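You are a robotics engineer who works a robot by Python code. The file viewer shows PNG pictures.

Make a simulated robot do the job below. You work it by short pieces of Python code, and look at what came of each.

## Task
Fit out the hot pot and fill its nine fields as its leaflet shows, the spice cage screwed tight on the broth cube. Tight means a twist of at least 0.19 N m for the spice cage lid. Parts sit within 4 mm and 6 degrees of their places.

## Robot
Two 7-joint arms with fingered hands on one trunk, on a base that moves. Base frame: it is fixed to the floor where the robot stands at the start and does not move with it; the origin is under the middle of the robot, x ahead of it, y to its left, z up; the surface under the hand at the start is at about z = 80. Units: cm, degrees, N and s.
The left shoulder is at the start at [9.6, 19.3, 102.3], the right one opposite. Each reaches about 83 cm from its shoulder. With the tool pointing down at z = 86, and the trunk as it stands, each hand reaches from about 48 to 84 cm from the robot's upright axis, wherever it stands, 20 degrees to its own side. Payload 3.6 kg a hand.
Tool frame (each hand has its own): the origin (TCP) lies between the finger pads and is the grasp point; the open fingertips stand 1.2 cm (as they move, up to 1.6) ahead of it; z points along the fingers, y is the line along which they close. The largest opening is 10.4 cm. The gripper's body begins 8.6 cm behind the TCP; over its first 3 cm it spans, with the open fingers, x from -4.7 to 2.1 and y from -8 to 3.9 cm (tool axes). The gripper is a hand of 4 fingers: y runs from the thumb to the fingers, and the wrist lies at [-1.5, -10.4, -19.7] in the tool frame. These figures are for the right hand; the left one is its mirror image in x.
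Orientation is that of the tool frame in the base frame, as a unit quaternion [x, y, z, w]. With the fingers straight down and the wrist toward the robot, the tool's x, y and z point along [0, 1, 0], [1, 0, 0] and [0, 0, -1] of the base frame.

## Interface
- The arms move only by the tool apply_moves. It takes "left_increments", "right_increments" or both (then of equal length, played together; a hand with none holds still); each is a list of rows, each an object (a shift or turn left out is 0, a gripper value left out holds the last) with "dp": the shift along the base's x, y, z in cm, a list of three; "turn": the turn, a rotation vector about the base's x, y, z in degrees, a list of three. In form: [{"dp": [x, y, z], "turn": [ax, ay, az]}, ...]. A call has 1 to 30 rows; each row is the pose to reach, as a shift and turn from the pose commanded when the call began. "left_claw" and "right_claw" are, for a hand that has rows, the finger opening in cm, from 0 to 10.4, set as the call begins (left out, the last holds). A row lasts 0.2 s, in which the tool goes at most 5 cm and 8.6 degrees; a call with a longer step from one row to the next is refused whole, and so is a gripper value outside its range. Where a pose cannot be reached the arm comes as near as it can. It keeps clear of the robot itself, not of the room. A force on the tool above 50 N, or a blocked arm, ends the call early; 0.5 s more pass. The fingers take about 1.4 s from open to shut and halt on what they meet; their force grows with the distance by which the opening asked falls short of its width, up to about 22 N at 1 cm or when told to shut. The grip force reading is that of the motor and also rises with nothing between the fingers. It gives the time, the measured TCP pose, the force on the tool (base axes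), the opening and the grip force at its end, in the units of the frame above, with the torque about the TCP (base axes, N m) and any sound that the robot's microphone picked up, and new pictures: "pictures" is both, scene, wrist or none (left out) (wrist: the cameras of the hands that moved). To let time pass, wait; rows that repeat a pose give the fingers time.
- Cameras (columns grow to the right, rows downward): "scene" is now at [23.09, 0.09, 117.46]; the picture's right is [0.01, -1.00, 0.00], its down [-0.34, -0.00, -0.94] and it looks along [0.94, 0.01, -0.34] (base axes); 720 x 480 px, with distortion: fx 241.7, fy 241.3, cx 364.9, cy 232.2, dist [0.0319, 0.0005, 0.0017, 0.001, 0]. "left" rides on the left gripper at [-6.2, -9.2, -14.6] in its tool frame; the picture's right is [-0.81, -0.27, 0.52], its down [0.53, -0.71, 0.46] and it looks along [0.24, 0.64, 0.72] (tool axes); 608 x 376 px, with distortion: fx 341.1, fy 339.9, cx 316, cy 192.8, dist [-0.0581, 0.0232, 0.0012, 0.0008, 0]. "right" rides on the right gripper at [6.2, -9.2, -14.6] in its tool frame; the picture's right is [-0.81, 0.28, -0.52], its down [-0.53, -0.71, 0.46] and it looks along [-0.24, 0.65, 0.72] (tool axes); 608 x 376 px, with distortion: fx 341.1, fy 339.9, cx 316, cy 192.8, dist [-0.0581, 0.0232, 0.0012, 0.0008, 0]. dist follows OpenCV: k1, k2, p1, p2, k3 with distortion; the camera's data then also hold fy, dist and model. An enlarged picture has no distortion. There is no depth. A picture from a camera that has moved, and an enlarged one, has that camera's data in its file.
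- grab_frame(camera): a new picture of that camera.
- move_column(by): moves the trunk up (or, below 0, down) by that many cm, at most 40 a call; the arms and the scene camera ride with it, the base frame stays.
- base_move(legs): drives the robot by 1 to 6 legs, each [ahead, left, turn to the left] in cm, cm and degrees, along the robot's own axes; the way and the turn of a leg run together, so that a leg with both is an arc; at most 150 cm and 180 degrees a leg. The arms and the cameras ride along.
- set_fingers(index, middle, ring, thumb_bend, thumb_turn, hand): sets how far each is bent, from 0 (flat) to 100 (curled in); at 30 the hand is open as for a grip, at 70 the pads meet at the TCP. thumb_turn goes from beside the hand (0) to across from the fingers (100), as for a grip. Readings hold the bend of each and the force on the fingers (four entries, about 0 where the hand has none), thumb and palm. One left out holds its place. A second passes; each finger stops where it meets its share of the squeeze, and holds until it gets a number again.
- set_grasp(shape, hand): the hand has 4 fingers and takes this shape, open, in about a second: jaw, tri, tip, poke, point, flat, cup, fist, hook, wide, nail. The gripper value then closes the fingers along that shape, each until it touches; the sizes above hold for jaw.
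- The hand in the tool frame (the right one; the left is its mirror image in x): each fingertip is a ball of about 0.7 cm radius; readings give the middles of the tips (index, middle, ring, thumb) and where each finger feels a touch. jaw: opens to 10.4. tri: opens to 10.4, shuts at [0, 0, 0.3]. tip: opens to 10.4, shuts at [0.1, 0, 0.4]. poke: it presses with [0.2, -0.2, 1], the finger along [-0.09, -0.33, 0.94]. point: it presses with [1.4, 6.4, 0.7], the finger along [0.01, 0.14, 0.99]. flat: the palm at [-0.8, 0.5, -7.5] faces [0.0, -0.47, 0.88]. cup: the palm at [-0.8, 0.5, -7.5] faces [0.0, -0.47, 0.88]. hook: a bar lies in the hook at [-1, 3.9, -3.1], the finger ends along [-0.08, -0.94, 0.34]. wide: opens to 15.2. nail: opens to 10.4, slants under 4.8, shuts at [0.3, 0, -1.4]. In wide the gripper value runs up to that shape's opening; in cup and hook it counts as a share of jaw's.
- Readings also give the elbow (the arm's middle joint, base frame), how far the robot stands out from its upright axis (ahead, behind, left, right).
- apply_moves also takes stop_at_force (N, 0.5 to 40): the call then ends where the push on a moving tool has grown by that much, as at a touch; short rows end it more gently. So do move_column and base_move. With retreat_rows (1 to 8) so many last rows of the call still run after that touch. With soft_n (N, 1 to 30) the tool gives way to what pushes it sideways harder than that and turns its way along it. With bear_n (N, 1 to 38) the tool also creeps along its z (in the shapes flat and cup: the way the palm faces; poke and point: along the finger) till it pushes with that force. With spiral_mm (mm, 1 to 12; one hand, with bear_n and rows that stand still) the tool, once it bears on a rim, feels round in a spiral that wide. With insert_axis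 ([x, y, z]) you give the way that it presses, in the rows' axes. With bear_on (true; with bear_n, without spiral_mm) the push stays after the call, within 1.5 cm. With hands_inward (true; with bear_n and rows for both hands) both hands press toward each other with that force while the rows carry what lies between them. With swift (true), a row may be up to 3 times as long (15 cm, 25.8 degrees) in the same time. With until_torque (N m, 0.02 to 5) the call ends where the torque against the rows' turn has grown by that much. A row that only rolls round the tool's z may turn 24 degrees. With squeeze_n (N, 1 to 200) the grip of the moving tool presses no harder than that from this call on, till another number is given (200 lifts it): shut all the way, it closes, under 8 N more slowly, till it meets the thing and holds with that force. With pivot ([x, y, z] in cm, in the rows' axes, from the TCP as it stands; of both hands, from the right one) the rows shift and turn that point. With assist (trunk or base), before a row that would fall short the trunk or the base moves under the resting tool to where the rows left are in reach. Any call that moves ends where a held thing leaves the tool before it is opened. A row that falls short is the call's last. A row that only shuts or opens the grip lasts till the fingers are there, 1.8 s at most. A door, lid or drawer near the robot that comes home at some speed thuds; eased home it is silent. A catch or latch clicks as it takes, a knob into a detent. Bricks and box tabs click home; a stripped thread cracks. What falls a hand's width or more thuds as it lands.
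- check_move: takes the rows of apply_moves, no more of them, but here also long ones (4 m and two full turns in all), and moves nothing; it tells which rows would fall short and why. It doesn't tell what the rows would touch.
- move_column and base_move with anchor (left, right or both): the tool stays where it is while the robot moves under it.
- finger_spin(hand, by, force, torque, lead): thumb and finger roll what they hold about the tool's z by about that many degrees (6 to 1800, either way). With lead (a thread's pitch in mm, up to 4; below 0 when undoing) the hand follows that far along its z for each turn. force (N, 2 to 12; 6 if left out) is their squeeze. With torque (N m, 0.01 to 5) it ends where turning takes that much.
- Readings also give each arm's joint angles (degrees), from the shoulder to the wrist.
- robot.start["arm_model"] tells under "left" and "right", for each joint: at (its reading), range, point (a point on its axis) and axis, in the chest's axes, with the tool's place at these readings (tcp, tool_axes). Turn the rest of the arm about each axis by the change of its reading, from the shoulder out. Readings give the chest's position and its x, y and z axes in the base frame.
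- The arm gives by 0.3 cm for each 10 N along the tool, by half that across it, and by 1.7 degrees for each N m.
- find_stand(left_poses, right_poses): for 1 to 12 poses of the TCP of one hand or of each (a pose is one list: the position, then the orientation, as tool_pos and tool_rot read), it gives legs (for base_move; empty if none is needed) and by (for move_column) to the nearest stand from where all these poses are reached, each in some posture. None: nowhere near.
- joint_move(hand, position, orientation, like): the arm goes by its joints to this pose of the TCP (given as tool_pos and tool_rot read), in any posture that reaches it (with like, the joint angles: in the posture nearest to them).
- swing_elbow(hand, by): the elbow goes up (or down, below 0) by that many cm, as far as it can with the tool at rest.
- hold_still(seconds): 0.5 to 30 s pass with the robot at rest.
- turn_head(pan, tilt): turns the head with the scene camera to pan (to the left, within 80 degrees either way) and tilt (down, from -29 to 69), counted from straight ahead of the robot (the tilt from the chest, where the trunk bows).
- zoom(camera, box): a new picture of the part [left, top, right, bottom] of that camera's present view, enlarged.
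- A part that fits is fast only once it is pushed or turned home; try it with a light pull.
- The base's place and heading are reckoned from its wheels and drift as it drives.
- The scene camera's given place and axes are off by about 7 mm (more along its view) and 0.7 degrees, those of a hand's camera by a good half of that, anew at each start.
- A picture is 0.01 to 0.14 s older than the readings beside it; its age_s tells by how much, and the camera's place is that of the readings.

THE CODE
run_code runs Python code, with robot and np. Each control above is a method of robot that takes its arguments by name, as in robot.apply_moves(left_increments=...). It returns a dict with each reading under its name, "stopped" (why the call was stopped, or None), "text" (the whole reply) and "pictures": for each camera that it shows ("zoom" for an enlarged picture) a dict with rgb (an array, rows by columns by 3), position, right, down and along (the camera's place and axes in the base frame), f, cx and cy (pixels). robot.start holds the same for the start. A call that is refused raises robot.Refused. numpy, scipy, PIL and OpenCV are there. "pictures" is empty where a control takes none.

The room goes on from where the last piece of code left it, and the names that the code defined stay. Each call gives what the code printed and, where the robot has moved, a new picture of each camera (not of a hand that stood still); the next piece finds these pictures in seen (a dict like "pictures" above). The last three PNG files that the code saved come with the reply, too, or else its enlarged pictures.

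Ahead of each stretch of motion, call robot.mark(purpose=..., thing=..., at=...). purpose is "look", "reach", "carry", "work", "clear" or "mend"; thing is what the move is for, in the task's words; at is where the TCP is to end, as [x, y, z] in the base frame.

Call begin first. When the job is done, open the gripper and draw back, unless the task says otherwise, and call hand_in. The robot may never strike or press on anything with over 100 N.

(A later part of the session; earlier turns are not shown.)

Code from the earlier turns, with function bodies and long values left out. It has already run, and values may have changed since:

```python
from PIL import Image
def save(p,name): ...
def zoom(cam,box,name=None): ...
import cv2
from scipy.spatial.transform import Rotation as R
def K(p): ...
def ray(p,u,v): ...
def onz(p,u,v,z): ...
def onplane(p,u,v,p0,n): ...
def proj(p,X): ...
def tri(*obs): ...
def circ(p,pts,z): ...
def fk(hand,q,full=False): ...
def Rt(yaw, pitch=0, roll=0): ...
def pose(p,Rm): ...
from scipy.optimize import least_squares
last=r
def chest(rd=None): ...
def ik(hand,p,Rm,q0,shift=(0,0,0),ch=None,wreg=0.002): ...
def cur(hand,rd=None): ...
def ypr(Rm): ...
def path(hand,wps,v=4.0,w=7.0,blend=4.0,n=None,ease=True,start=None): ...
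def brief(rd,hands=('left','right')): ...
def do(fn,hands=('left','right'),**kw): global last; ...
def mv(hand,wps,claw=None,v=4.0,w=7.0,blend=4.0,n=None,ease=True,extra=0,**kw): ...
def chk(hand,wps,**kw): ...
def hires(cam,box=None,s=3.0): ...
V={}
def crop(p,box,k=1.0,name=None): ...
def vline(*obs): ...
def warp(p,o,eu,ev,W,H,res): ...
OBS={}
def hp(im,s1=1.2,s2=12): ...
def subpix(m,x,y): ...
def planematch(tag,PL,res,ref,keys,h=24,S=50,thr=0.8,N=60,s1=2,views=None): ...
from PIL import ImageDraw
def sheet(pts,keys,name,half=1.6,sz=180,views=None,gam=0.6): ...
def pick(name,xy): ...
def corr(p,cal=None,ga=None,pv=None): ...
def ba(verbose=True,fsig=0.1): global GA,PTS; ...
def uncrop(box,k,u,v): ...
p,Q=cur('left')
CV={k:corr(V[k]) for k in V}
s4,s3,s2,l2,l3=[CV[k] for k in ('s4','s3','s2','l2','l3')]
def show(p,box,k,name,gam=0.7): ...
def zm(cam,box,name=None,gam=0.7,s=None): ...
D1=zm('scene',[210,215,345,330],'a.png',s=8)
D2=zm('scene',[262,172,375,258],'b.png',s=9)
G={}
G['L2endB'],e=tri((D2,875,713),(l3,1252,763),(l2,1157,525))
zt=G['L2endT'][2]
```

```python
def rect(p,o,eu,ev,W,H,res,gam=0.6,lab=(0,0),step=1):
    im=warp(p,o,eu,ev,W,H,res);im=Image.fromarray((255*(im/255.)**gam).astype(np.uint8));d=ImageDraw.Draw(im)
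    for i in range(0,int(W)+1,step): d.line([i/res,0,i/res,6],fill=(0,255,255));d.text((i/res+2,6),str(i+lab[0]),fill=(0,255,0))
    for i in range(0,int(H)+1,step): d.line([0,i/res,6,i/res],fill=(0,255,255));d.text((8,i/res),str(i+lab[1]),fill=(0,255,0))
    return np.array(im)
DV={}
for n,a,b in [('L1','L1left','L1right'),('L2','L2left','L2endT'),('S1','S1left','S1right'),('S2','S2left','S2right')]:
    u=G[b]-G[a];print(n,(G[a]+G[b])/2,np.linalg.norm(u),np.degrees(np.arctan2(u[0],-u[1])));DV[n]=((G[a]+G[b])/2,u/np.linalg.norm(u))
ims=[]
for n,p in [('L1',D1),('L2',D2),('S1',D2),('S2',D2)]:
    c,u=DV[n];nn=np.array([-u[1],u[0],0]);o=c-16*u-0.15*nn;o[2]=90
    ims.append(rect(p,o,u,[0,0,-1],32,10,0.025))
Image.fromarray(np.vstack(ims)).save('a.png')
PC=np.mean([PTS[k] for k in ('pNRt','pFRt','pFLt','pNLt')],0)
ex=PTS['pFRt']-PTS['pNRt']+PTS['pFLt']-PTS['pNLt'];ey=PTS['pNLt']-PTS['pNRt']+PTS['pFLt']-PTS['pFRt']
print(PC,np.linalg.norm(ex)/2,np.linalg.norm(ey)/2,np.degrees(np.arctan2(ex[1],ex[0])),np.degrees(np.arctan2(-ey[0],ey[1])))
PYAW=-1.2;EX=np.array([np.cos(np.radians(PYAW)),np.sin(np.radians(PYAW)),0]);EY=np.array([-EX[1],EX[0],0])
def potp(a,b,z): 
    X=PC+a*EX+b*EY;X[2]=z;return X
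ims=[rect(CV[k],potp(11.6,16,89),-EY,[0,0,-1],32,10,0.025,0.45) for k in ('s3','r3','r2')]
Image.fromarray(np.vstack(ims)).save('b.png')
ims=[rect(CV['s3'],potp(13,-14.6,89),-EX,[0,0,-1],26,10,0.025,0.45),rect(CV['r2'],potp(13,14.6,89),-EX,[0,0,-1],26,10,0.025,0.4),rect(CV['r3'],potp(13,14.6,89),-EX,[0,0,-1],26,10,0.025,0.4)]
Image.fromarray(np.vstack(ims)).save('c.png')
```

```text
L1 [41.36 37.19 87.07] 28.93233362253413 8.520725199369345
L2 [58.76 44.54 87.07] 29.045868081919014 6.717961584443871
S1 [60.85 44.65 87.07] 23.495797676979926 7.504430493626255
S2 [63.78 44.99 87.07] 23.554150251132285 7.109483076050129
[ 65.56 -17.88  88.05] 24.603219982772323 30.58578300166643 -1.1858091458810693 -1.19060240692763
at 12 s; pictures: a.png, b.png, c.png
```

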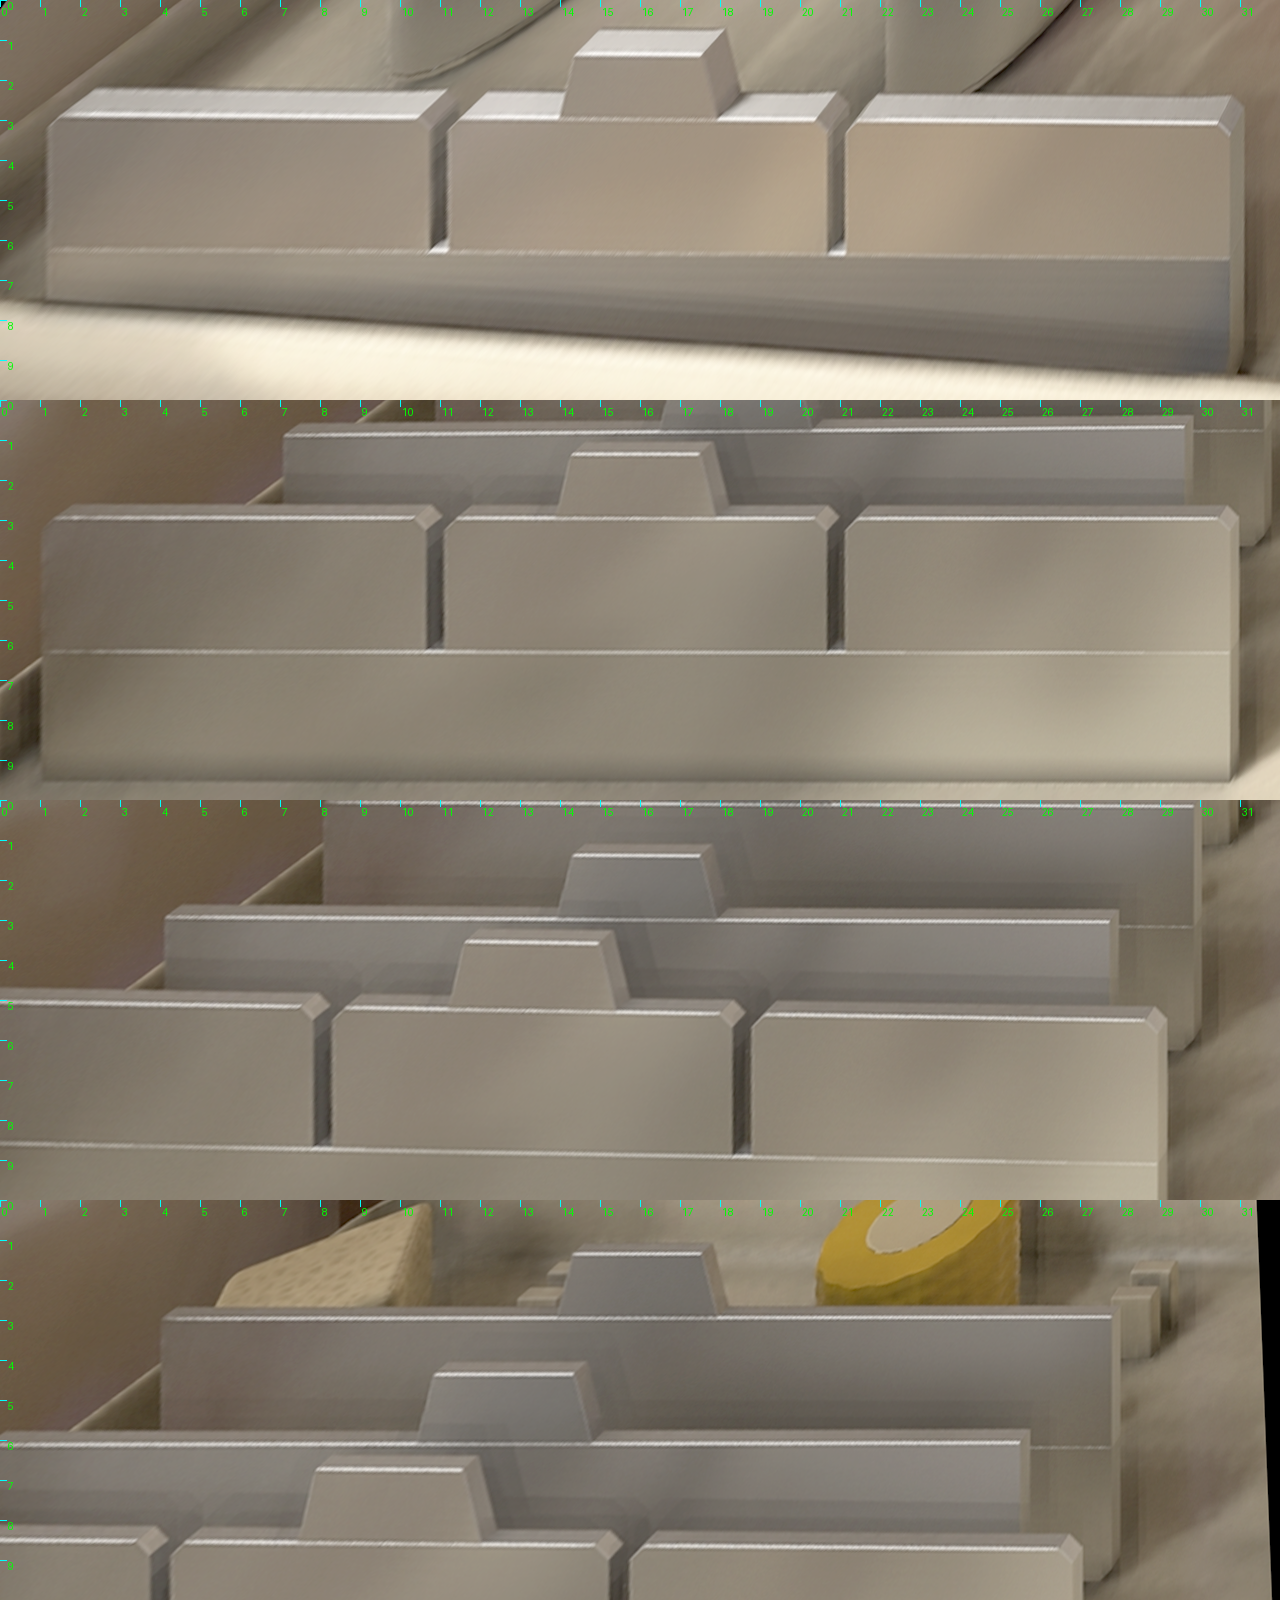

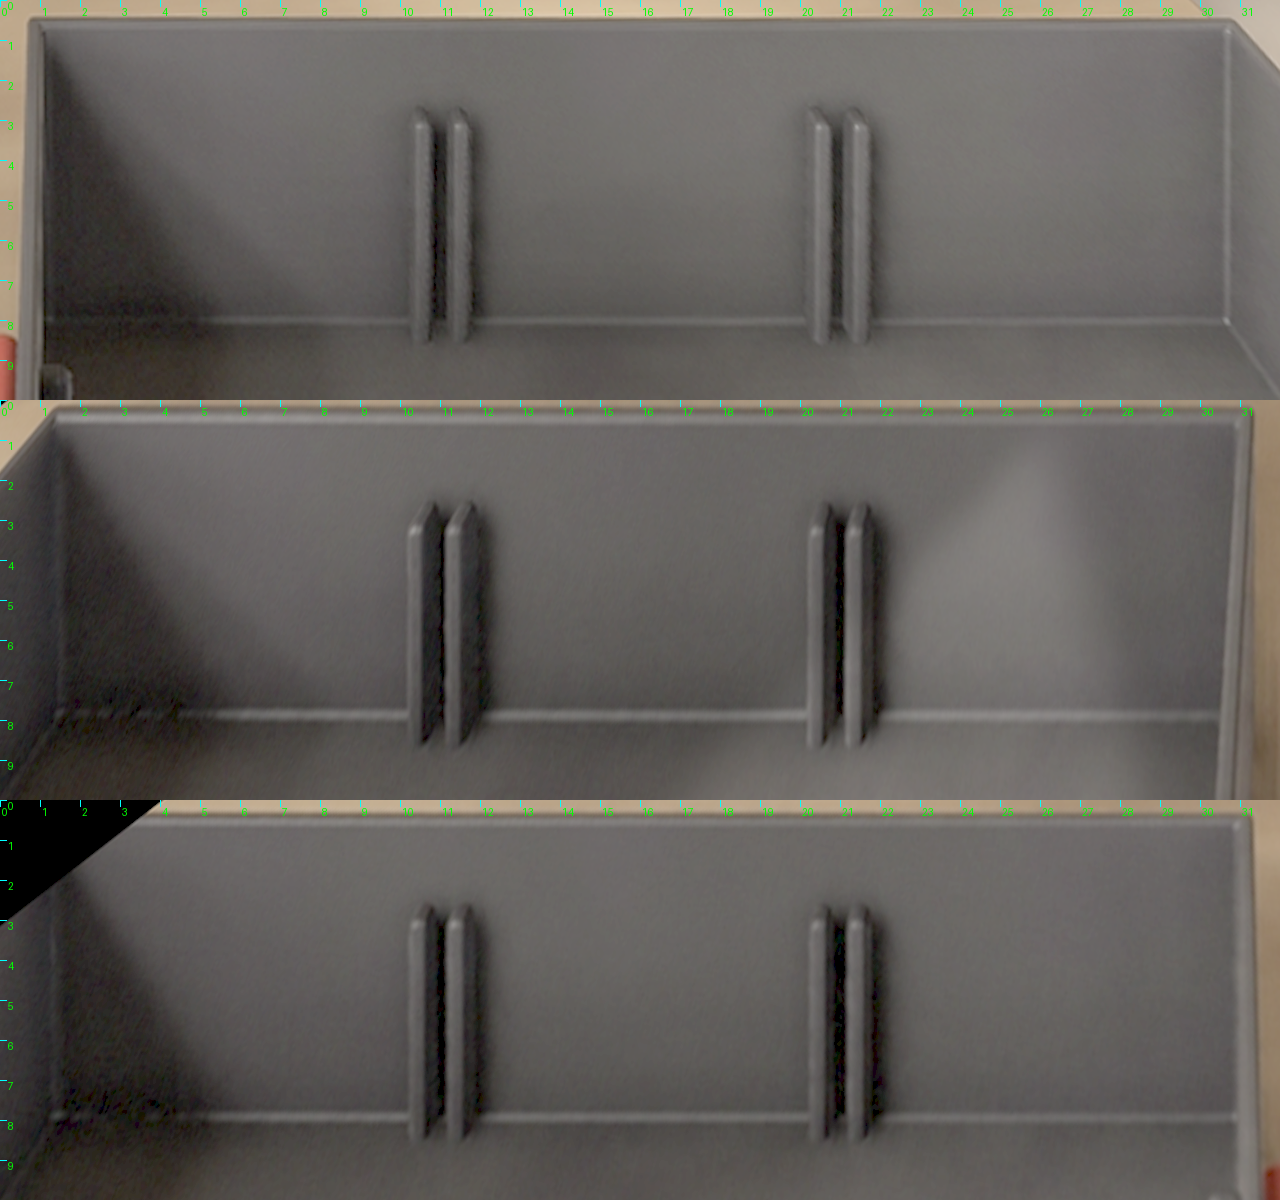

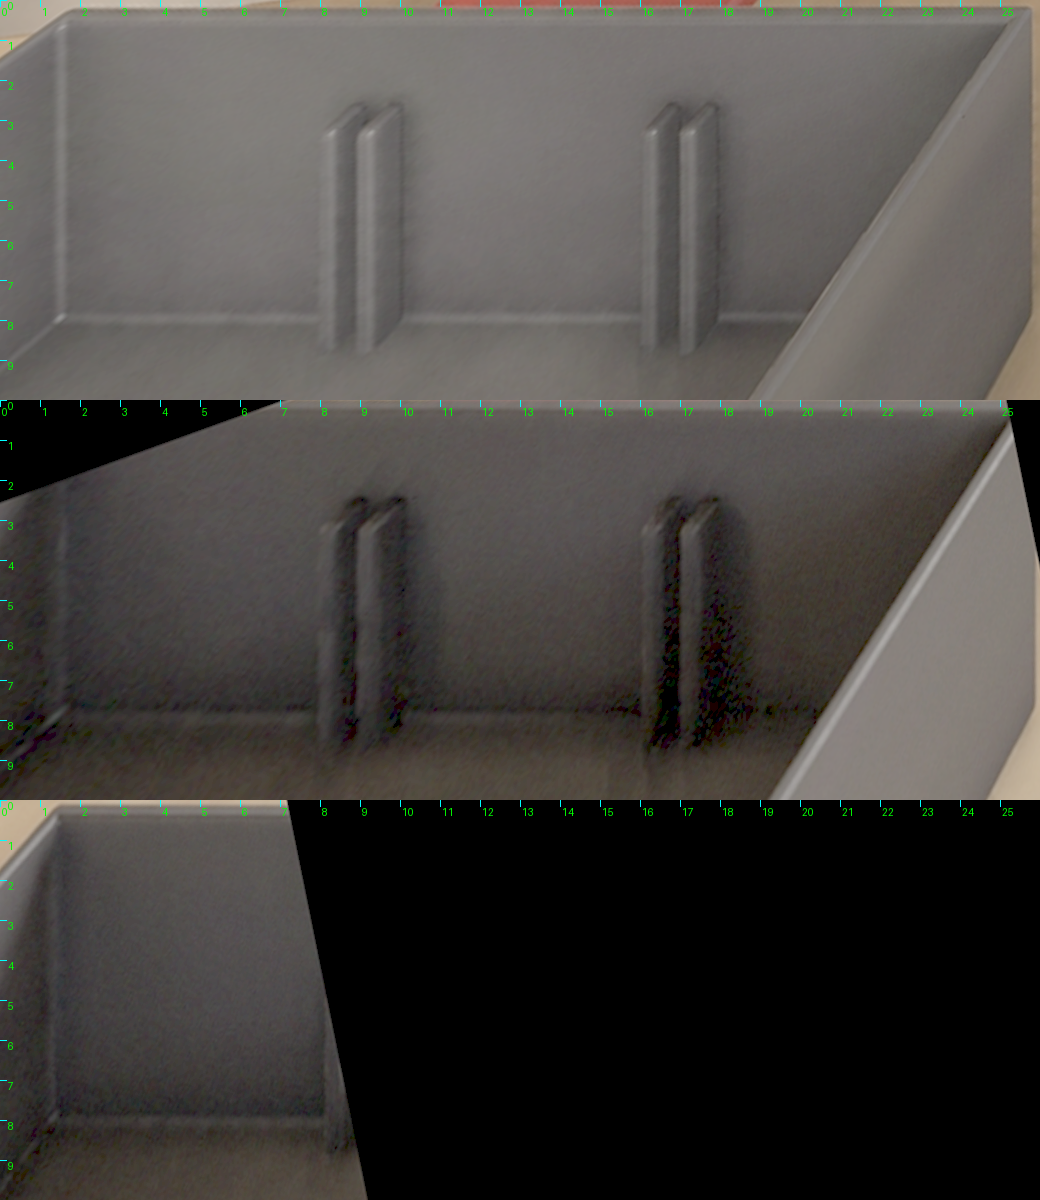

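```python
c=DV['L1'][0]
chk('left',[([c[0],c[1],97],Rt(8.5)),([c[0],c[1],88.1],None)])
chk('left',[([c[0],c[1],97],Rt(8.5)),([c[0],c[1],88.1],None),([c[0],c[1],101],None),([62,10,101],Rt(0)),(potp(4,0,101),Rt(PYAW)),(potp(4,0,88.3),None)],v=8,w=14)
```

```text
left hand would fall short: row 7, 8, 9, 10, 11 (row 7: joint 4 at its end (1 is at the shoulder); short by 1.2 cm and 1.0 degrees; the last pose is in reach with the trunk moved by 5.0 cm; with assist the robot looks for a place from which the rows are in reach)
left fingertips at the last pose, as now bent (base frame): [[47.1, 37.4, 87.8], [47.0, 39.1, 87.7], [46.8, 40.8, 88.1], [35.5, 36.3, 87.9]]
left hand would fall short: row 4, 5, 6, 7, 8, 9, 10, 11, 12, 13, 14, 15, 16, 17, 18 (row 4: joint 4 at its end (1 is at the shoulder); short by 4.1 cm and 1.0 degrees; another posture of the arm reaches the last pose; with assist the robot looks for a place from which the rows are in reach)
left fingertips at the last pose, as now bent (base frame): [[75.3, -18.7, 88.0], [75.4, -17.0, 87.9], [75.6, -15.3, 88.3], [63.6, -17.9, 88.1]]
at 12 s; pictures: scene
```

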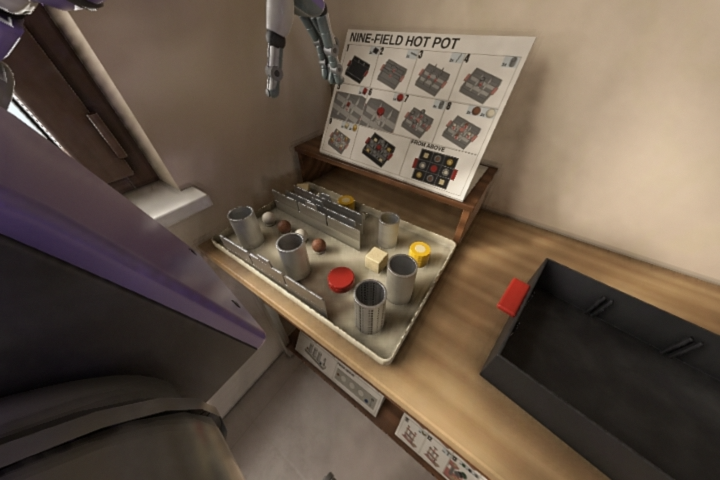

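```python
def c2(hand,wps,**kw):
    kw.setdefault('v',8);kw.setdefault('w',14)
    t=robot.check_move(**{hand+'_increments':path(hand,wps,**kw)})['text'];print(t.split('\n')[0]);return t
c2('left',[([58.8,44.5,100],Rt(7)),([58.8,44.5,88.1],None),([58.8,44.5,101],None),([62,10,101],Rt(0)),(potp(4,0,101),Rt(PYAW)),(potp(4,0,88.3),None)])
c2('left',[([60.8,44.5,100],Rt(7)),([60.8,44.5,88.1],None),([60.8,44.5,101],None),([62,10,101],Rt(-40)),(potp(0,-5,101),Rt(-91)),(potp(0,-5,88.3),None)])
for z in (88.1,94,101):
  for y in (37.2,39,41,43):
    print(z,y,end=' ');c2('left',[([41.4,y,z],Rt(8.5))])
Lp=[pose([41.4,37.2,88.1],Rt(8.5)),pose([41.4,37.2,100],Rt(8.5)),pose(potp(4,0,100),Rt(-1)),pose(potp(4,0,88),Rt(-1)),pose(potp(0,-5,100),Rt(-91)),pose(potp(0,-5,88),Rt(-91))]
print(robot.find_stand(left_poses=Lp)['text'])
```

```text
every row is in reach
every row is in reach
88.1 37.2 left hand would fall short: row 5, 6 (row 5: joint 4 at its end (1 is at the shoulder); short by 4.8 cm and 1.0 degrees; the last pose is in reach with the trunk moved by 5.0 cm; with assist the robot looks for a place from which the rows are in reach)
88.1 39 every row is in reach
88.1 41 every row is in reach
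88.1 43 every row is in reach
94 37.2 left hand would fall short: row 5, 6 (row 5: joint 4 at its end (1 is at the shoulder); short by 2.1 cm and 1.0 degrees; the last pose is in reach with the trunk moved by -10.0 cm; with assist the robot looks for a place from which the rows are in reach)
94 39 every row is in reach
94 41 every row is in reach
94 43 every row is in reach
101 37.2 every row is in reach
101 39 every row is in reach
101 41 every row is in reach
101 43 every row is in reach
legs: [[0.0, 0.0, -15.0]]
by: 0.0
at 12 s; pictures: scene
```

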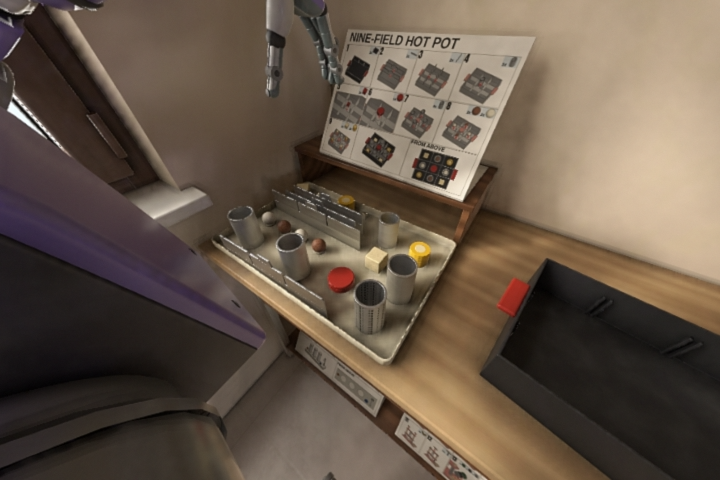

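```python
c=DV['L1'][0]
for roll in (-7,-10,-14):
    print(roll,Rt(8.5,0,roll)[:,2])
    c2('left',[([c[0],c[1],97],Rt(8.5,0,roll)),([c[0],c[1],88.1],None),([c[0],c[1],101],None),([58,15,101],Rt(0,0,roll)),(potp(4,0,101),Rt(PYAW,0,roll)),(potp(4,0,88.3),None)])
    c2('left',[([c[0],c[1],97],Rt(8.5,0,roll)),([c[0],c[1],88.1],None),([c[0],c[1],101],None)],v=2,w=5)
```

```text
-7 [ 0.02 -0.12 -0.99]
left hand would fall short: row 8, 9, 10, 11, 12, 13, 14, 15, 16, 17, 18 (row 8: joint 4 at its end (1 is at the shoulder); short by 4.8 cm and 1.0 degrees; another posture of the arm reaches the last pose; with assist the robot looks for a place from which the rows are in reach)
every row is in reach
-10 [ 0.03 -0.17 -0.98]
left hand would fall short: row 8, 9, 10, 11 (row 8: joint 4 at its end (1 is at the shoulder); short by 2.4 cm and 1.0 degrees; another posture of the arm reaches the last pose; with assist the robot looks for a place from which the rows are in reach)
every row is in reach
-14 [ 0.04 -0.24 -0.97]
left hand would fall short: row 9 (row 9: joint 4 at its end (1 is at the shoulder); short by 4.9 cm and 1.0 degrees; another posture of the arm reaches the last pose; with assist the robot looks for a place from which the rows are in reach)
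every row is in reach
at 12 s; pictures: scene
```

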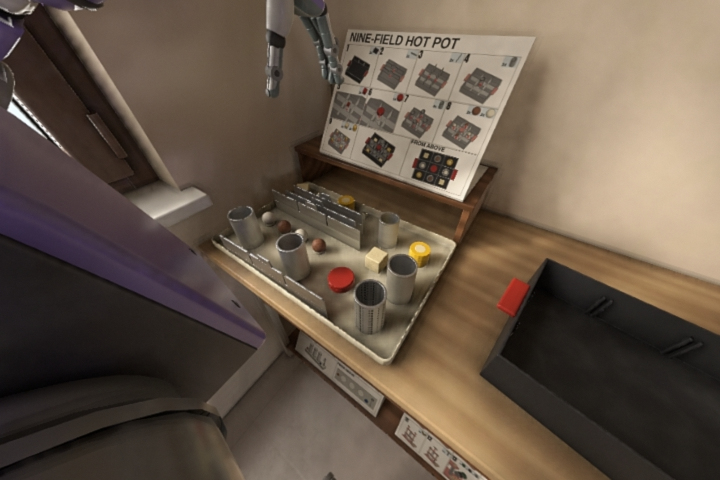

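```python
roll=-10
t=c2('left',[([c[0],c[1],97],Rt(8.5,0,roll)),([c[0],c[1],88.1],None),([c[0],c[1],101],None),([60,36,101],Rt(4,0,roll)),([68,12,101],Rt(0,0,roll)),(potp(4,0,101),Rt(PYAW,0,roll)),(potp(4,0,88.3),None)])
if t.startswith('every'):
    robot.mark(purpose='reach',thing='first long divider',at=[c[0],c[1],88.1])
    mv('left',[([c[0]+1,c[1]+0.5,101],Rt(8.5,0,roll)),([c[0],c[1],93],None)],claw=1.2,squeeze_n=200)
    print(last['left_fingertips'],last['chest position'])
    D3=zm('scene',[150,130,345,330],'a.png',s=5)
```

```text
every row is in reach
t 14.3 stopped: None
left [41.51 37.13 93.06] ypr [  8.63   0.02 -10.01] F [0.2, 0.7, 0.4] T [0.0, 0.04, 0.0] gap 1.1 grip 0.0 ff [0.1, 0.0, 0.0, 0.0, 0.1, 0.0] q [ -7.  37.  76. 141.  81. -95.  12.] elb [8.96, 37.08, 93.23]
  > left joints allow a turn about the tool's z of: [160.0, 0.0]
[[-0.63, 1.35, 0.32], [1.03, 1.28, 0.42], [2.75, 1.44, -0.04], [0.01, -1.44, 0.33]] [21.06, -3.11, 112.9]
at 14 s; pictures: scene, left, a.png
```

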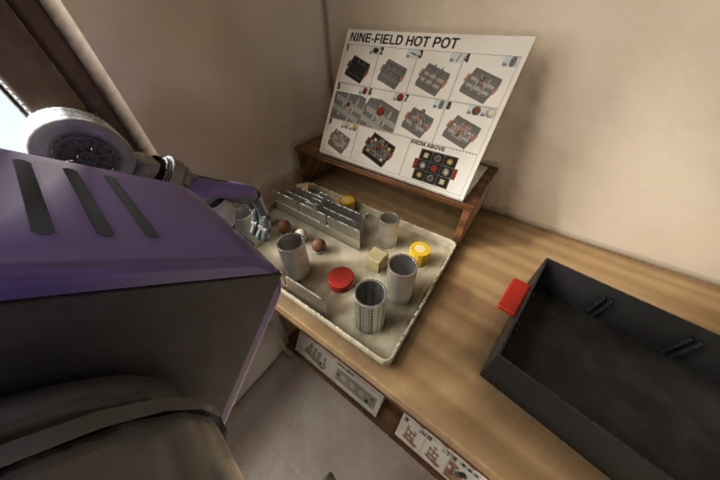

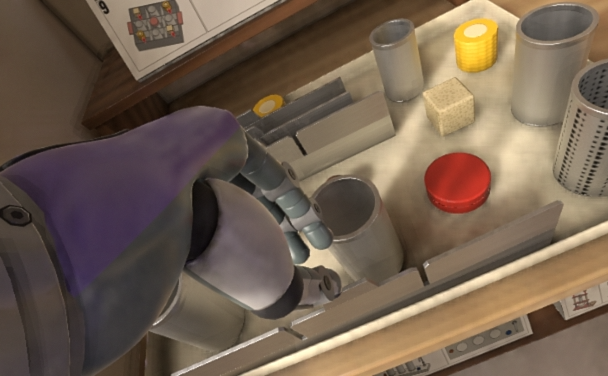

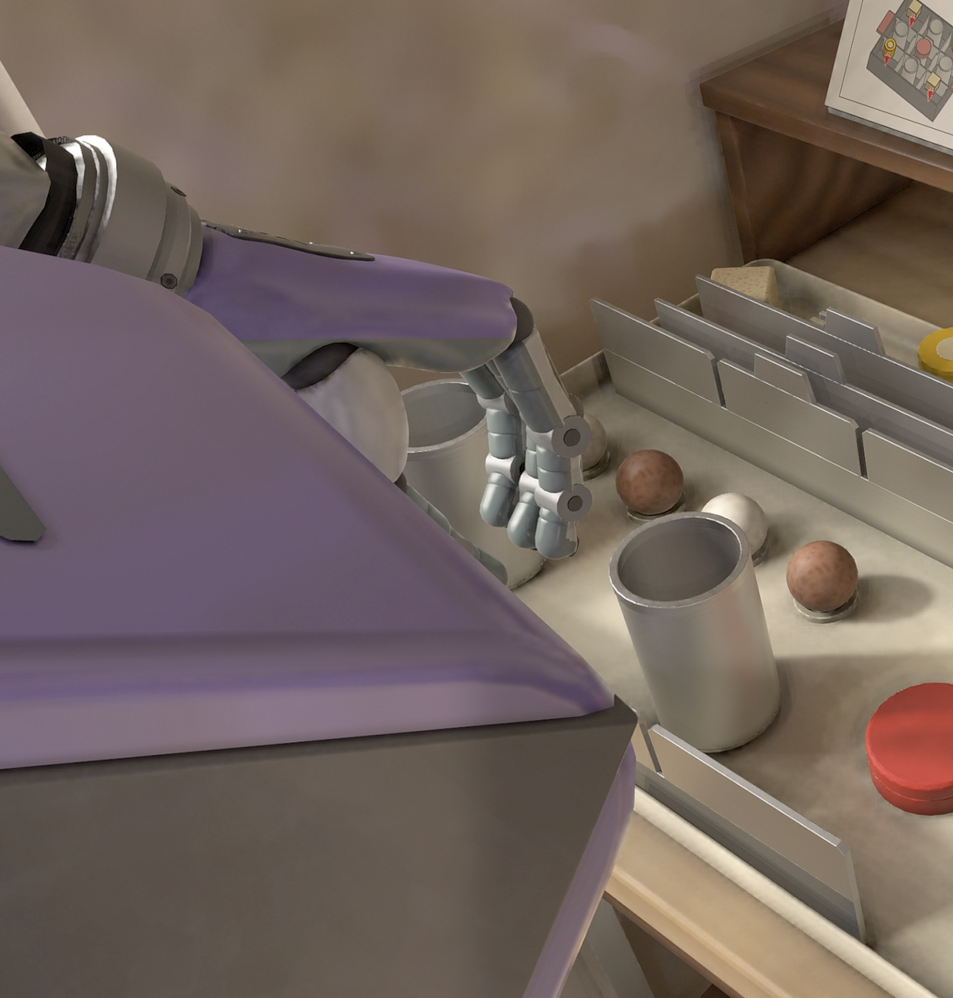

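```python
V['l5']=hires('left',None,2.5);V['l5'].update(grp=1,key='l5');l5=corr(V['l5'])
def divmodel(kind):
    Lh=14.85 if kind=='L' else 11.85
    if kind=='L':
        pts=[(-Lh,0),(-Lh,6.3),(-Lh+.3,6.6),(-5.52,6.6),(-5.22,6.3),(-5.22,3.25),(-4.78,3.25),(-4.78,6.3),(-4.48,6.6),(-2,6.6),(-1.6,8.2)]
    else:
        pts=[(0,0),(-3.48,0),(-3.78,.3),(-3.78,3.35),(-4.22,3.35),(-4.22,.3),(-4.52,0),(-Lh+.3,0),(-Lh,.3),(-Lh,6.6),(-2,6.6),(-1.6,8.2)]
    return np.array(pts+[(-a,b) for a,b in pts[::-1]]+[pts[0]])
def divlines(kind,c,A,faces=(-1,1)):
    # c: middle of the bottom edge, A: columns normal, along, up
    m=divmodel(kind)
    return [np.array(c)+np.c_[np.full(len(m),0.15*s),m]@A.T for s in faces]
def circle(c,r,n=48):
    t=np.linspace(0,2*np.pi,n+1);return np.array(c)+r*np.c_[np.cos(t),np.sin(t),0*t]
def overlay(p,lines,name,gam=0.7,col=(0,255,0),k=1,box=None):
    if box is not None: p=crop(p,box,k)
    im=(255*(p['rgb']/255.)**gam).astype(np.uint8).copy()
    for i,L_ in enumerate(lines):
        cc=col
        if isinstance(L_,tuple): L_,cc=L_
        uv=proj(p,L_)
        if np.abs(uv).max()<2e4: cv2.polylines(im,[np.round(uv*16).astype(np.int32)],False,cc,1,cv2.LINE_AA,4)
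    Image.fromarray(im).save(name);return p
def Rz(a): return R.from_euler('z',a,degrees=True).as_matrix()
c=DV['L1'][0]
overlay(l5,divlines('L',[c[0],c[1],80.47],Rz(8.5),(-1,))+[circle(PTS['cupM'],2.8),circle(PTS['cageT'],2.4)],'a.png');
```

```text
at 14 s; pictures: a.png
```

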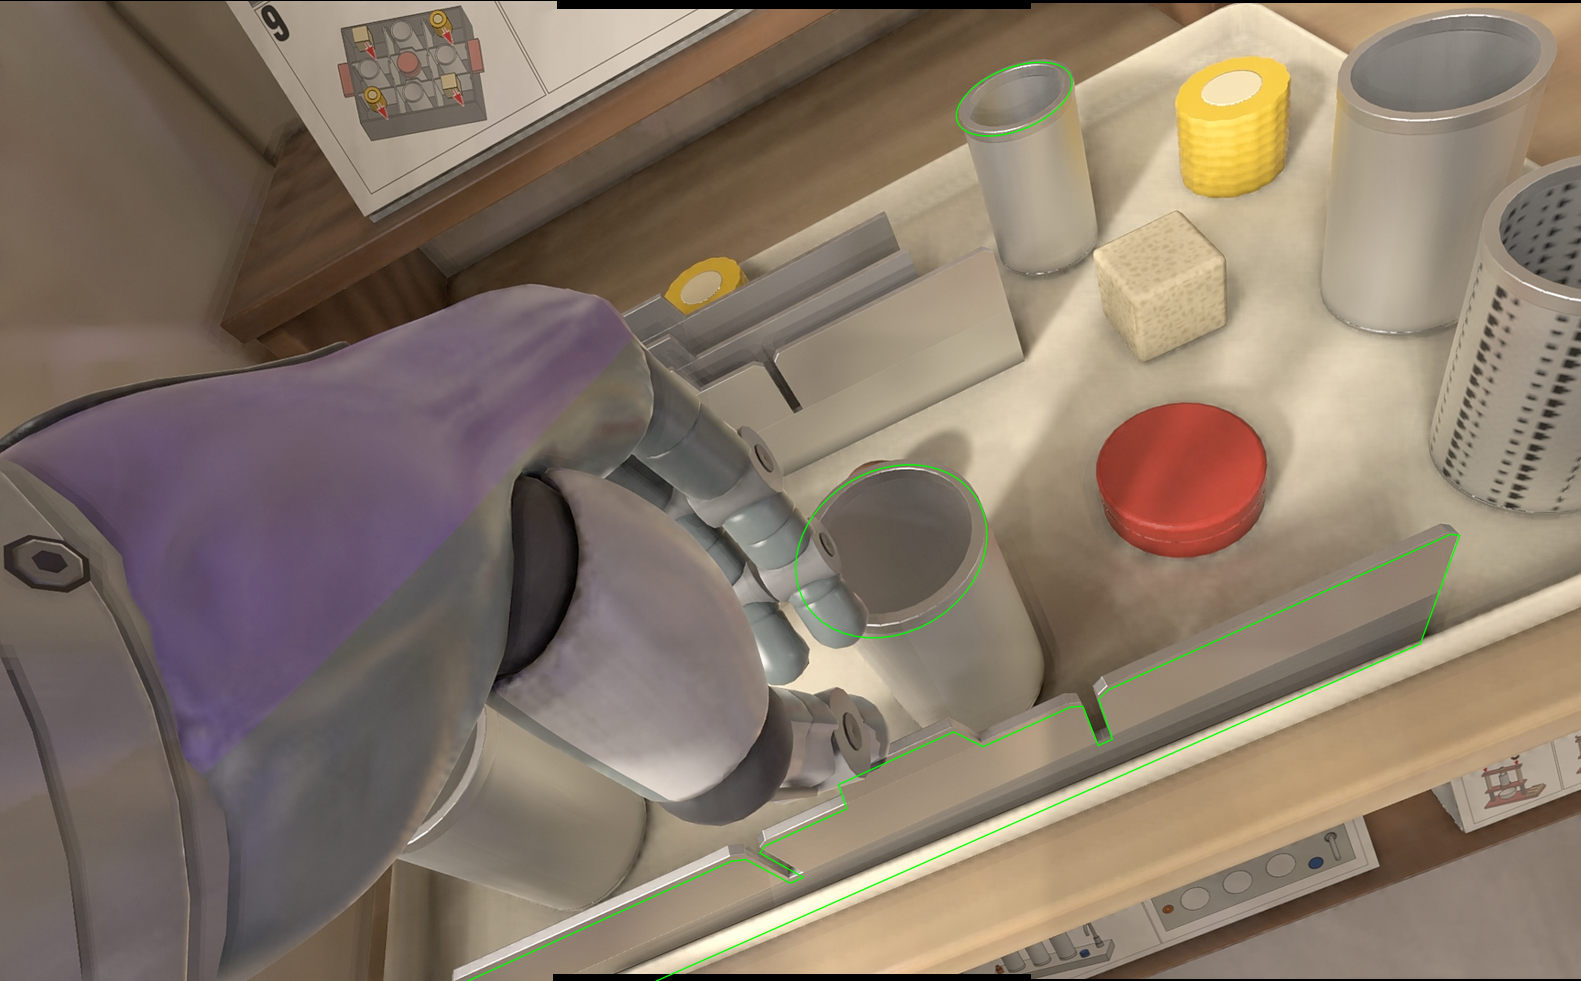

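```python
p,Q=cur('left')
for n,a,b in [('DIP',(573,502),(826,544)),('PIP',(571,436),(764,457))]:
    X,e=tri((D3,*a),(l5,*b));print(n,Q.T@(X-p),e)
    print('radius',np.linalg.norm(onplane(D3,a[0],a[1]-(20 if n=='DIP' else 22),X,Q[:,0])-X))
n_=Rz(8.5)[:,0];u_=Rz(8.5)[:,1]
print('basket rel. divider',(PTS['cupM']-c)@n_,(PTS['cupM']-c)@u_)
```

```text
DIP [-1.41  2.11 -1.24] [0.03 0.03]
radius 0.7164834249625381
PIP [-1.66  2.94 -3.61] [0.01 0.01]
radius 0.7707800901594468
basket rel. divider 5.192686636185487 -2.006623337201484
at 14 s; pictures: none, as the robot has not moved
```

```python
g=np.array([c[0],c[1],88.3])+0.3*u_
robot.mark(purpose='reach',thing='first long divider',at=list(g))
mv('left',[(g+[0,0,2.2],Rt(8.5,0,roll)),(g,None)],claw=0.7,v=0.8,blend=0.5,stop_at_force=4)
print(g,last['left_fingertips'])
z=zm('left',[230,190,450,350],s=5)
overlay(z,divlines('L',[c[0],c[1],80.47],Rz(8.5),(-1,))+[circle(PTS['cupM'],2.8)],'a.png');
```

```text
t 16.7 stopped: None
left [41.19 37.4  88.25] ypr [  8.63   0.02 -10.01] F [-0.3, 0.6, 0.7] T [0.01, 0.01, -0.04] gap 0.73 grip 0.1 ff [0.0, 0.0, 0.0, 0.1, 0.1, 0.1] q [ -8.  30.  69. 140.  75. -89.   5.] elb [7.49, 33.97, 91.08]
  > left joints allow a turn about the tool's z of: [210.0, -10.0]
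[41.32 37.49 88.3 ] [[-0.64, 0.98, 0.42], [1.06, 1.15, 0.37], [2.72, 1.08, -0.03], [-0.08, -1.2, 0.34]]
at 17 s; pictures: scene, left, a.png
```

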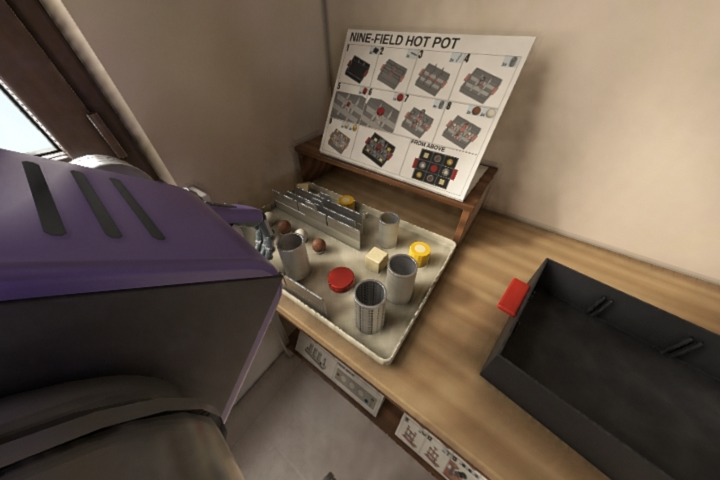

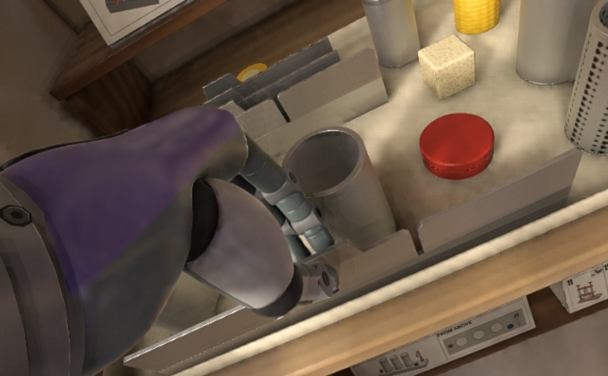

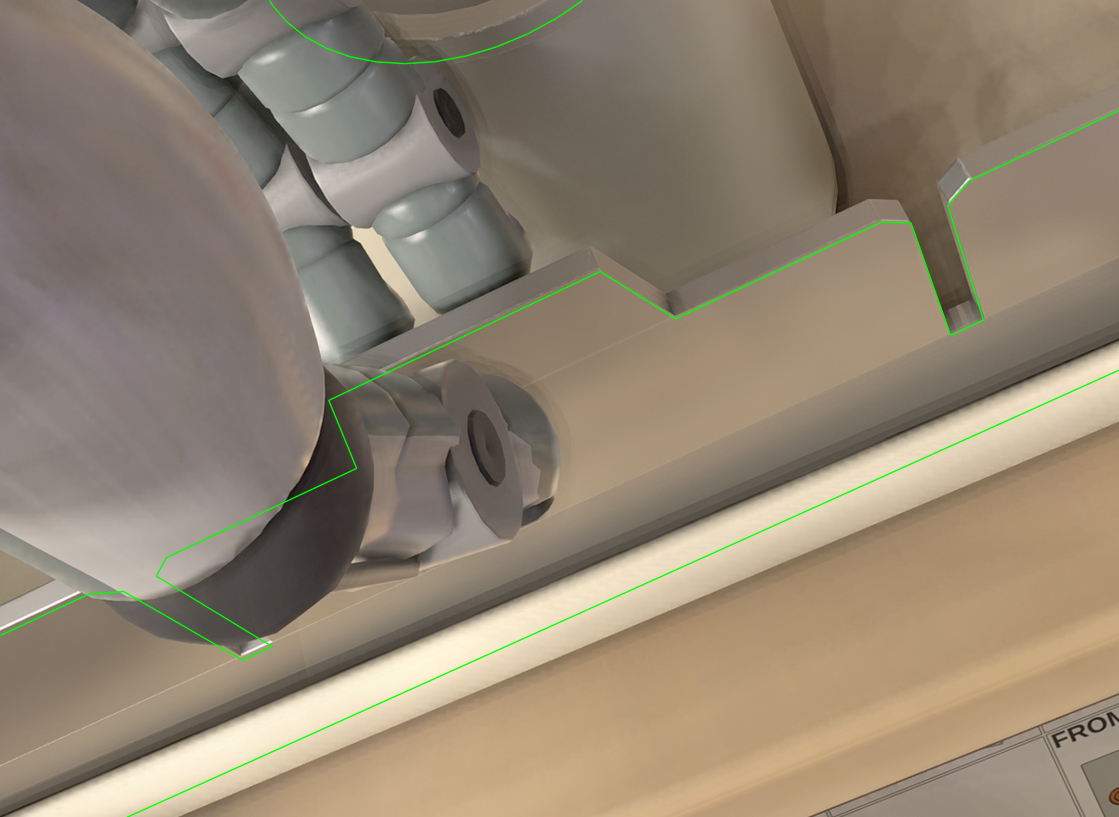

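```python
def grip(hand,claw,n=1,**kw):
    kw[hand+'_increments']=[{'dp':[0,0,0]}]*n;kw[hand+'_claw']=claw
    return do(robot.apply_moves,(hand,),**kw)
grip('left',0,2);print(last['left_fingertips'])
robot.mark(purpose='carry',thing='first long divider',at=list(potp(4,0,88.4)))
p,Q=cur('left')
mv('left',[(p+[0,0,12.5],None)],v=2.0);print(last['left_fingertips'])
V['l6']=hires('left',None,2.5);V['l6'].update(grp=1,key='l6');l6=corr(V['l6'])
p2,Q2=cur('left')
overlay(l6,divlines('L',np.array([c[0],c[1],80.47])+p2-p,Rz(8.5),(-1,)),'a.png');
```

```text
t 18.7 stopped: None
left [41.19 37.44 88.25] ypr [ 8.41 -0.33 -9.87] F [1.2, 0.0, 0.6] T [0.07, -0.09, -0.16] gap 0.0 grip 21.7 ff [9.9, 6.3, 4.3, 0.0, 19.6, 0.0] q [ -8.  29.  70. 140.  75. -89.   4.] elb [7.16, 33.92, 90.95]
  > left_mean force: [0.57, -0.09, 0.31]
  > left_touch: [[-0.61, 0.13, 0.39], [1.09, 0.09, 0.33], [3.17, 0.09, 0.75], [-0.12, -0.15, 0.13]]
  > right_mean force: [-0.09, -0.08, 0.0]
  > left joints allow a turn about the tool's z of: [210.0, -10.0]
[[-0.59, 0.5, 0.41], [1.14, 0.61, 0.39], [2.78, 0.29, 0.1], [0.03, -0.77, 0.22]]
t 21.0 stopped: None
left [ 41.07  37.54 100.68] ypr [ 8.55 -0.07 -9.93] F [-0.6, -0.6, -1.8] T [0.0, 0.01, -0.05] gap 0.0 grip 22.0 ff [12.8, 6.8, 0.0, 0.0, 19.2, 0.0] q [ -10.   49.   90.  138.   94. -100.   21.] elb [10.96, 41.55, 98.3]
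  > left_touch: [[-0.66, 0.04, 0.37], [1.17, 0.12, 0.29], -, [0.03, -0.23, 0.29]]
  > left joints allow a turn about the tool's z of: [120.0, -20.0]
[[-0.79, 0.47, 0.47], [1.19, 0.63, 0.4], [2.73, -0.17, 0.0], [0.03, -0.61, 0.21]]
at 21 s; pictures: scene, left, a.png
```

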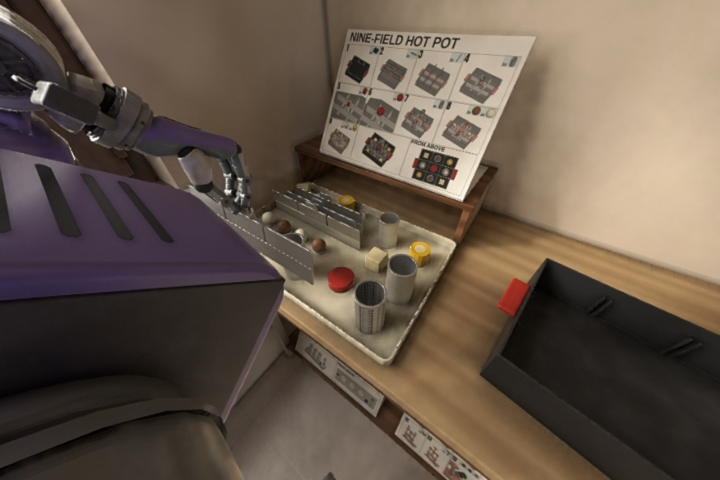

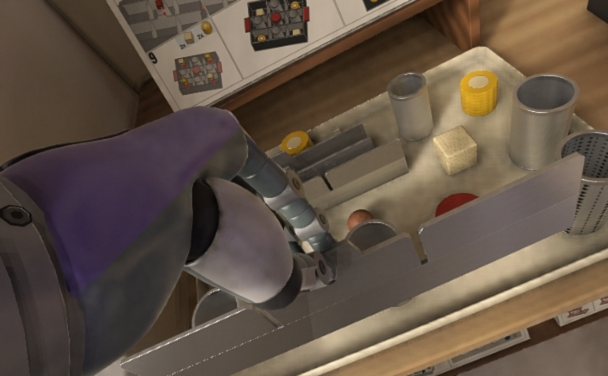

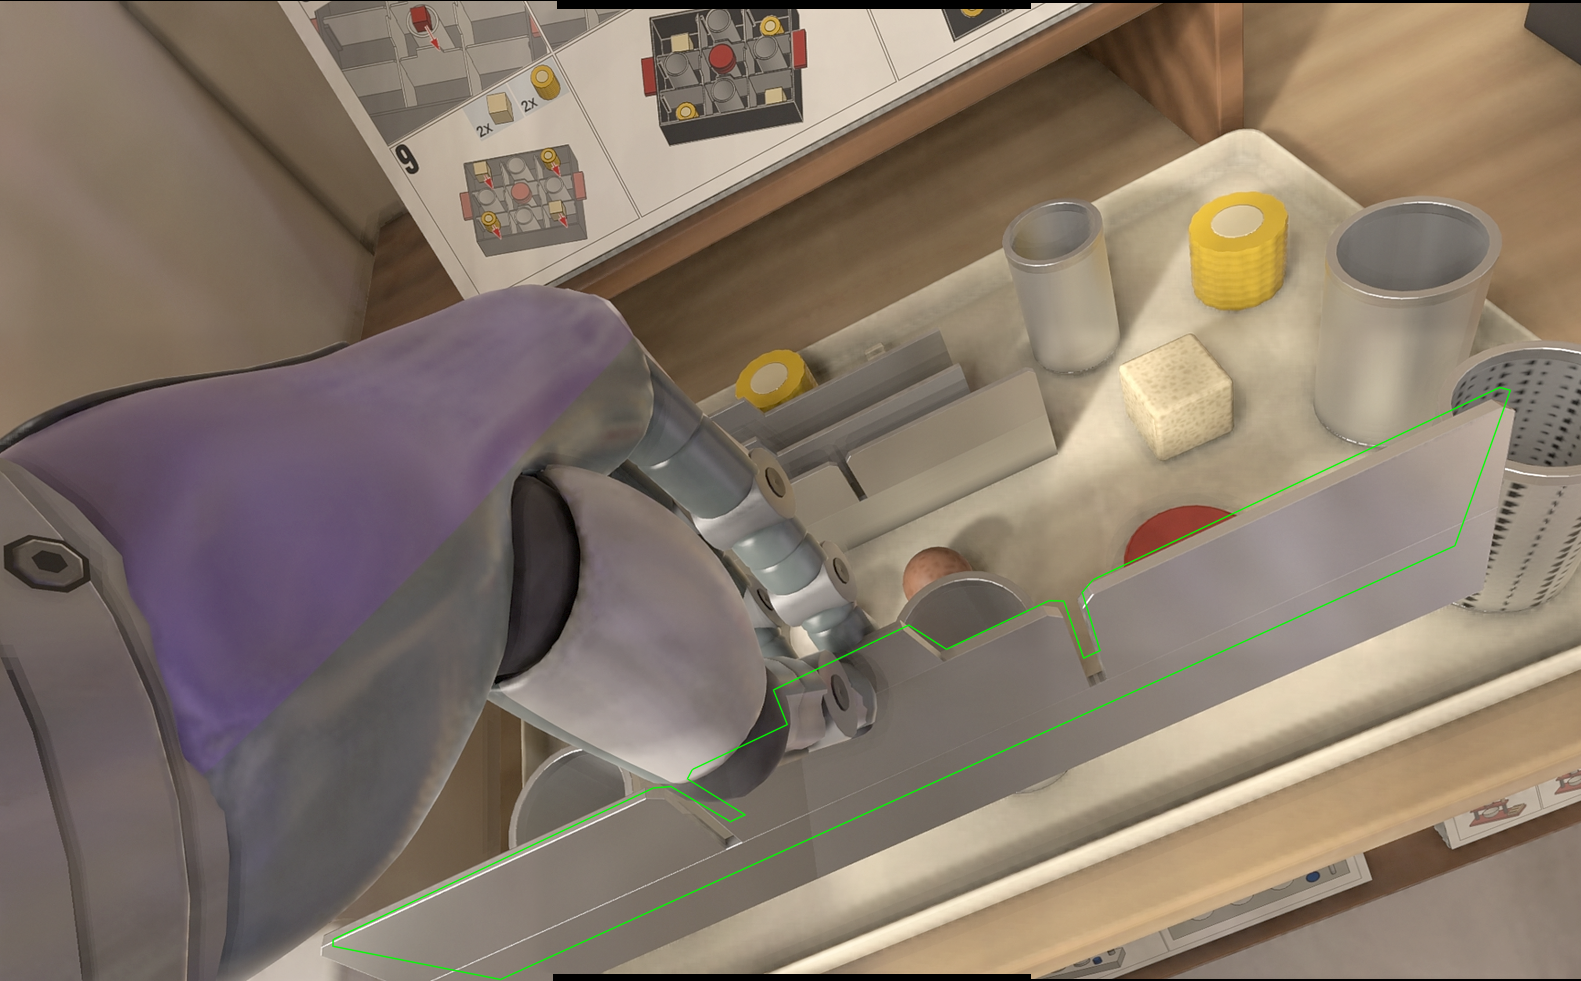

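```python
from scipy.ndimage import map_coordinates
def fitpose(obs,c0,A0):
    def f(x):
        A=R.from_rotvec(x[3:]).as_matrix()@A0
        return np.concatenate([(proj(p,c0+x[:3]+A@np.array(m))[0]-uv)/p['f']*1000 for p,m,uv in obs])
    s=least_squares(f,np.zeros(6),loss='soft_l1');print('res',np.round(np.abs(s.fun).max(),1))
    return c0+s.x[:3],R.from_rotvec(s.x[3:]).as_matrix()@A0
def vis_edges(kind,c,A,p):
    m=divmodel(kind);E=[];cam=A.T@(p['position']-c);sf=np.sign(cam[0])
    area=np.sum(m[:-1,0]*m[1:,1]-m[1:,0]*m[:-1,1]);sg=1 if area>0 else -1
    for a,b in zip(m[:-1],m[1:]):
        d=b-a;Ln=np.linalg.norm(d)
        if Ln<1.2: continue
        no=sg*np.array([d[1],-d[0]])/Ln
        sv=(cam[1:]-(a+b)/2)@no>0
        slot=abs(d[0])<1e-6 and abs(a[0])<8
        for s in ([sf,-sf] if sv and not slot else [sf]):
            if sv and s==sf and not slot: continue   # keep silhouette edges only
            for t in np.arange(0.25,Ln-0.2,0.25):
                q=a+d*t/Ln;E.append((np.r_[0.15*s,q],np.r_[0,d/Ln]))
    return np.array([e[0] for e in E]),np.array([e[1] for e in E])
def edgefit(edgefn,c,A,views,rng=(0.25,0.12,0.07),fix=None,maskfn=None,prior=(1,1,1,.2,.2,.2),out=None):
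    ims=[cv2.GaussianBlur(np.log(p['rgb'].astype(np.float32)+12),(0,0),1.0) for p in views]
    for rg in rng:
        data=[]
        for p,im in zip(views,ims):
            M,T=edgefn(c,A,p)
            if maskfn is not None: k=maskfn(c+M@A.T,p);M,T=M[k],T[k]
            if len(M)==0: continue
            X=c+M@A.T;uv=proj(p,X);t=proj(p,X+0.05*T@A.T)-uv;t/=np.linalg.norm(t,axis=1)[:,None];n=np.c_[-t[:,1],t[:,0]]
            sc=p['f']/((X-p['position'])@p['along']);H,W=im.shape[:2]
            Rr=max(2.5,rg*np.median(sc));ss=np.arange(-Rr-0.5,Rr+0.51,0.5)
            prof=0
            for dt in(-2,0,2):
                g=uv[:,None]+n[:,None]*ss[None,:,None]+dt*t[:,None]
                prof=prof+np.stack([map_coordinates(im[...,ch],[g[...,1],g[...,0]],order=1) for ch in range(3)],-1)/3
            gr=np.linalg.norm(prof[:,2:]-prof[:,:-2],axis=2);j=gr.argmax(1);mx=gr.max(1)
            ok=(uv[:,0]>8)&(uv[:,1]>12)&(uv[:,0]<W-8)&(uv[:,1]<H-12)&(j>0)&(j<gr.shape[1]-1)&(mx>0.03)
            tg=uv+n*ss[1:-1][j][:,None]
            data.append((p,M[ok],tg[ok],n[ok],sc[ok]))
        def f(x):
            A2=R.from_rotvec(x[3:]).as_matrix()@A
            return np.concatenate([((proj(p,c+x[:3]+M@A2.T)-tg)*n).sum(1)/sc/0.03 for p,M,tg,n,sc in data if len(M)]+[x/np.array(prior)])
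        s=least_squares(f,np.zeros(6),loss='cauchy')
        c=c+s.x[:3];A=R.from_rotvec(s.x[3:]).as_matrix()@A
    print('edgefit n',[len(d[1]) for d in data],'median err cm',round(np.median(np.abs(s.fun))*0.03,3))
    return c,A
def angs(A): return np.round(R.from_matrix(A).as_euler('ZYX',degrees=True),2)
ob=[(l6,(-.15,*m),np.array(uv)) for m,uv in [((-14.85,6.3),(1515,411)),((-14.85,0),(1484,590)),((-5.22,3.25),(1104,681)),((-4.78,3.25),(1090,686)),((-2,6.6),(942,660)),((-1.6,8.2),(902,629)),((4.78,3.25),(742,842)),((5.22,3.25),(728,848)),((14.85,6.3),(322,953))]]
dc,dA=fitpose(ob,np.array([c[0],c[1],80.47])+p2-p,Rz(8.5));print(dc,angs(dA))
z=zm('scene',[175,165,325,295],s=7)
dc,dA=edgefit(lambda c,A,p:vis_edges('L',c,A,p),dc,dA,[l6,z]);print(dc,angs(dA))
overlay(z,divlines('L',dc,dA),'a.png');overlay(l6,divlines('L',dc,dA),'b.png');
```

```text
res 3.2
[40.03 37.36 92.93] [8.03 8.52 0.51]
edgefit n [255, 159] median err cm 0.017
[40.07 37.34 92.83] [ 7.83  8.51 -0.09]
at 21 s; pictures: a.png, b.png
```

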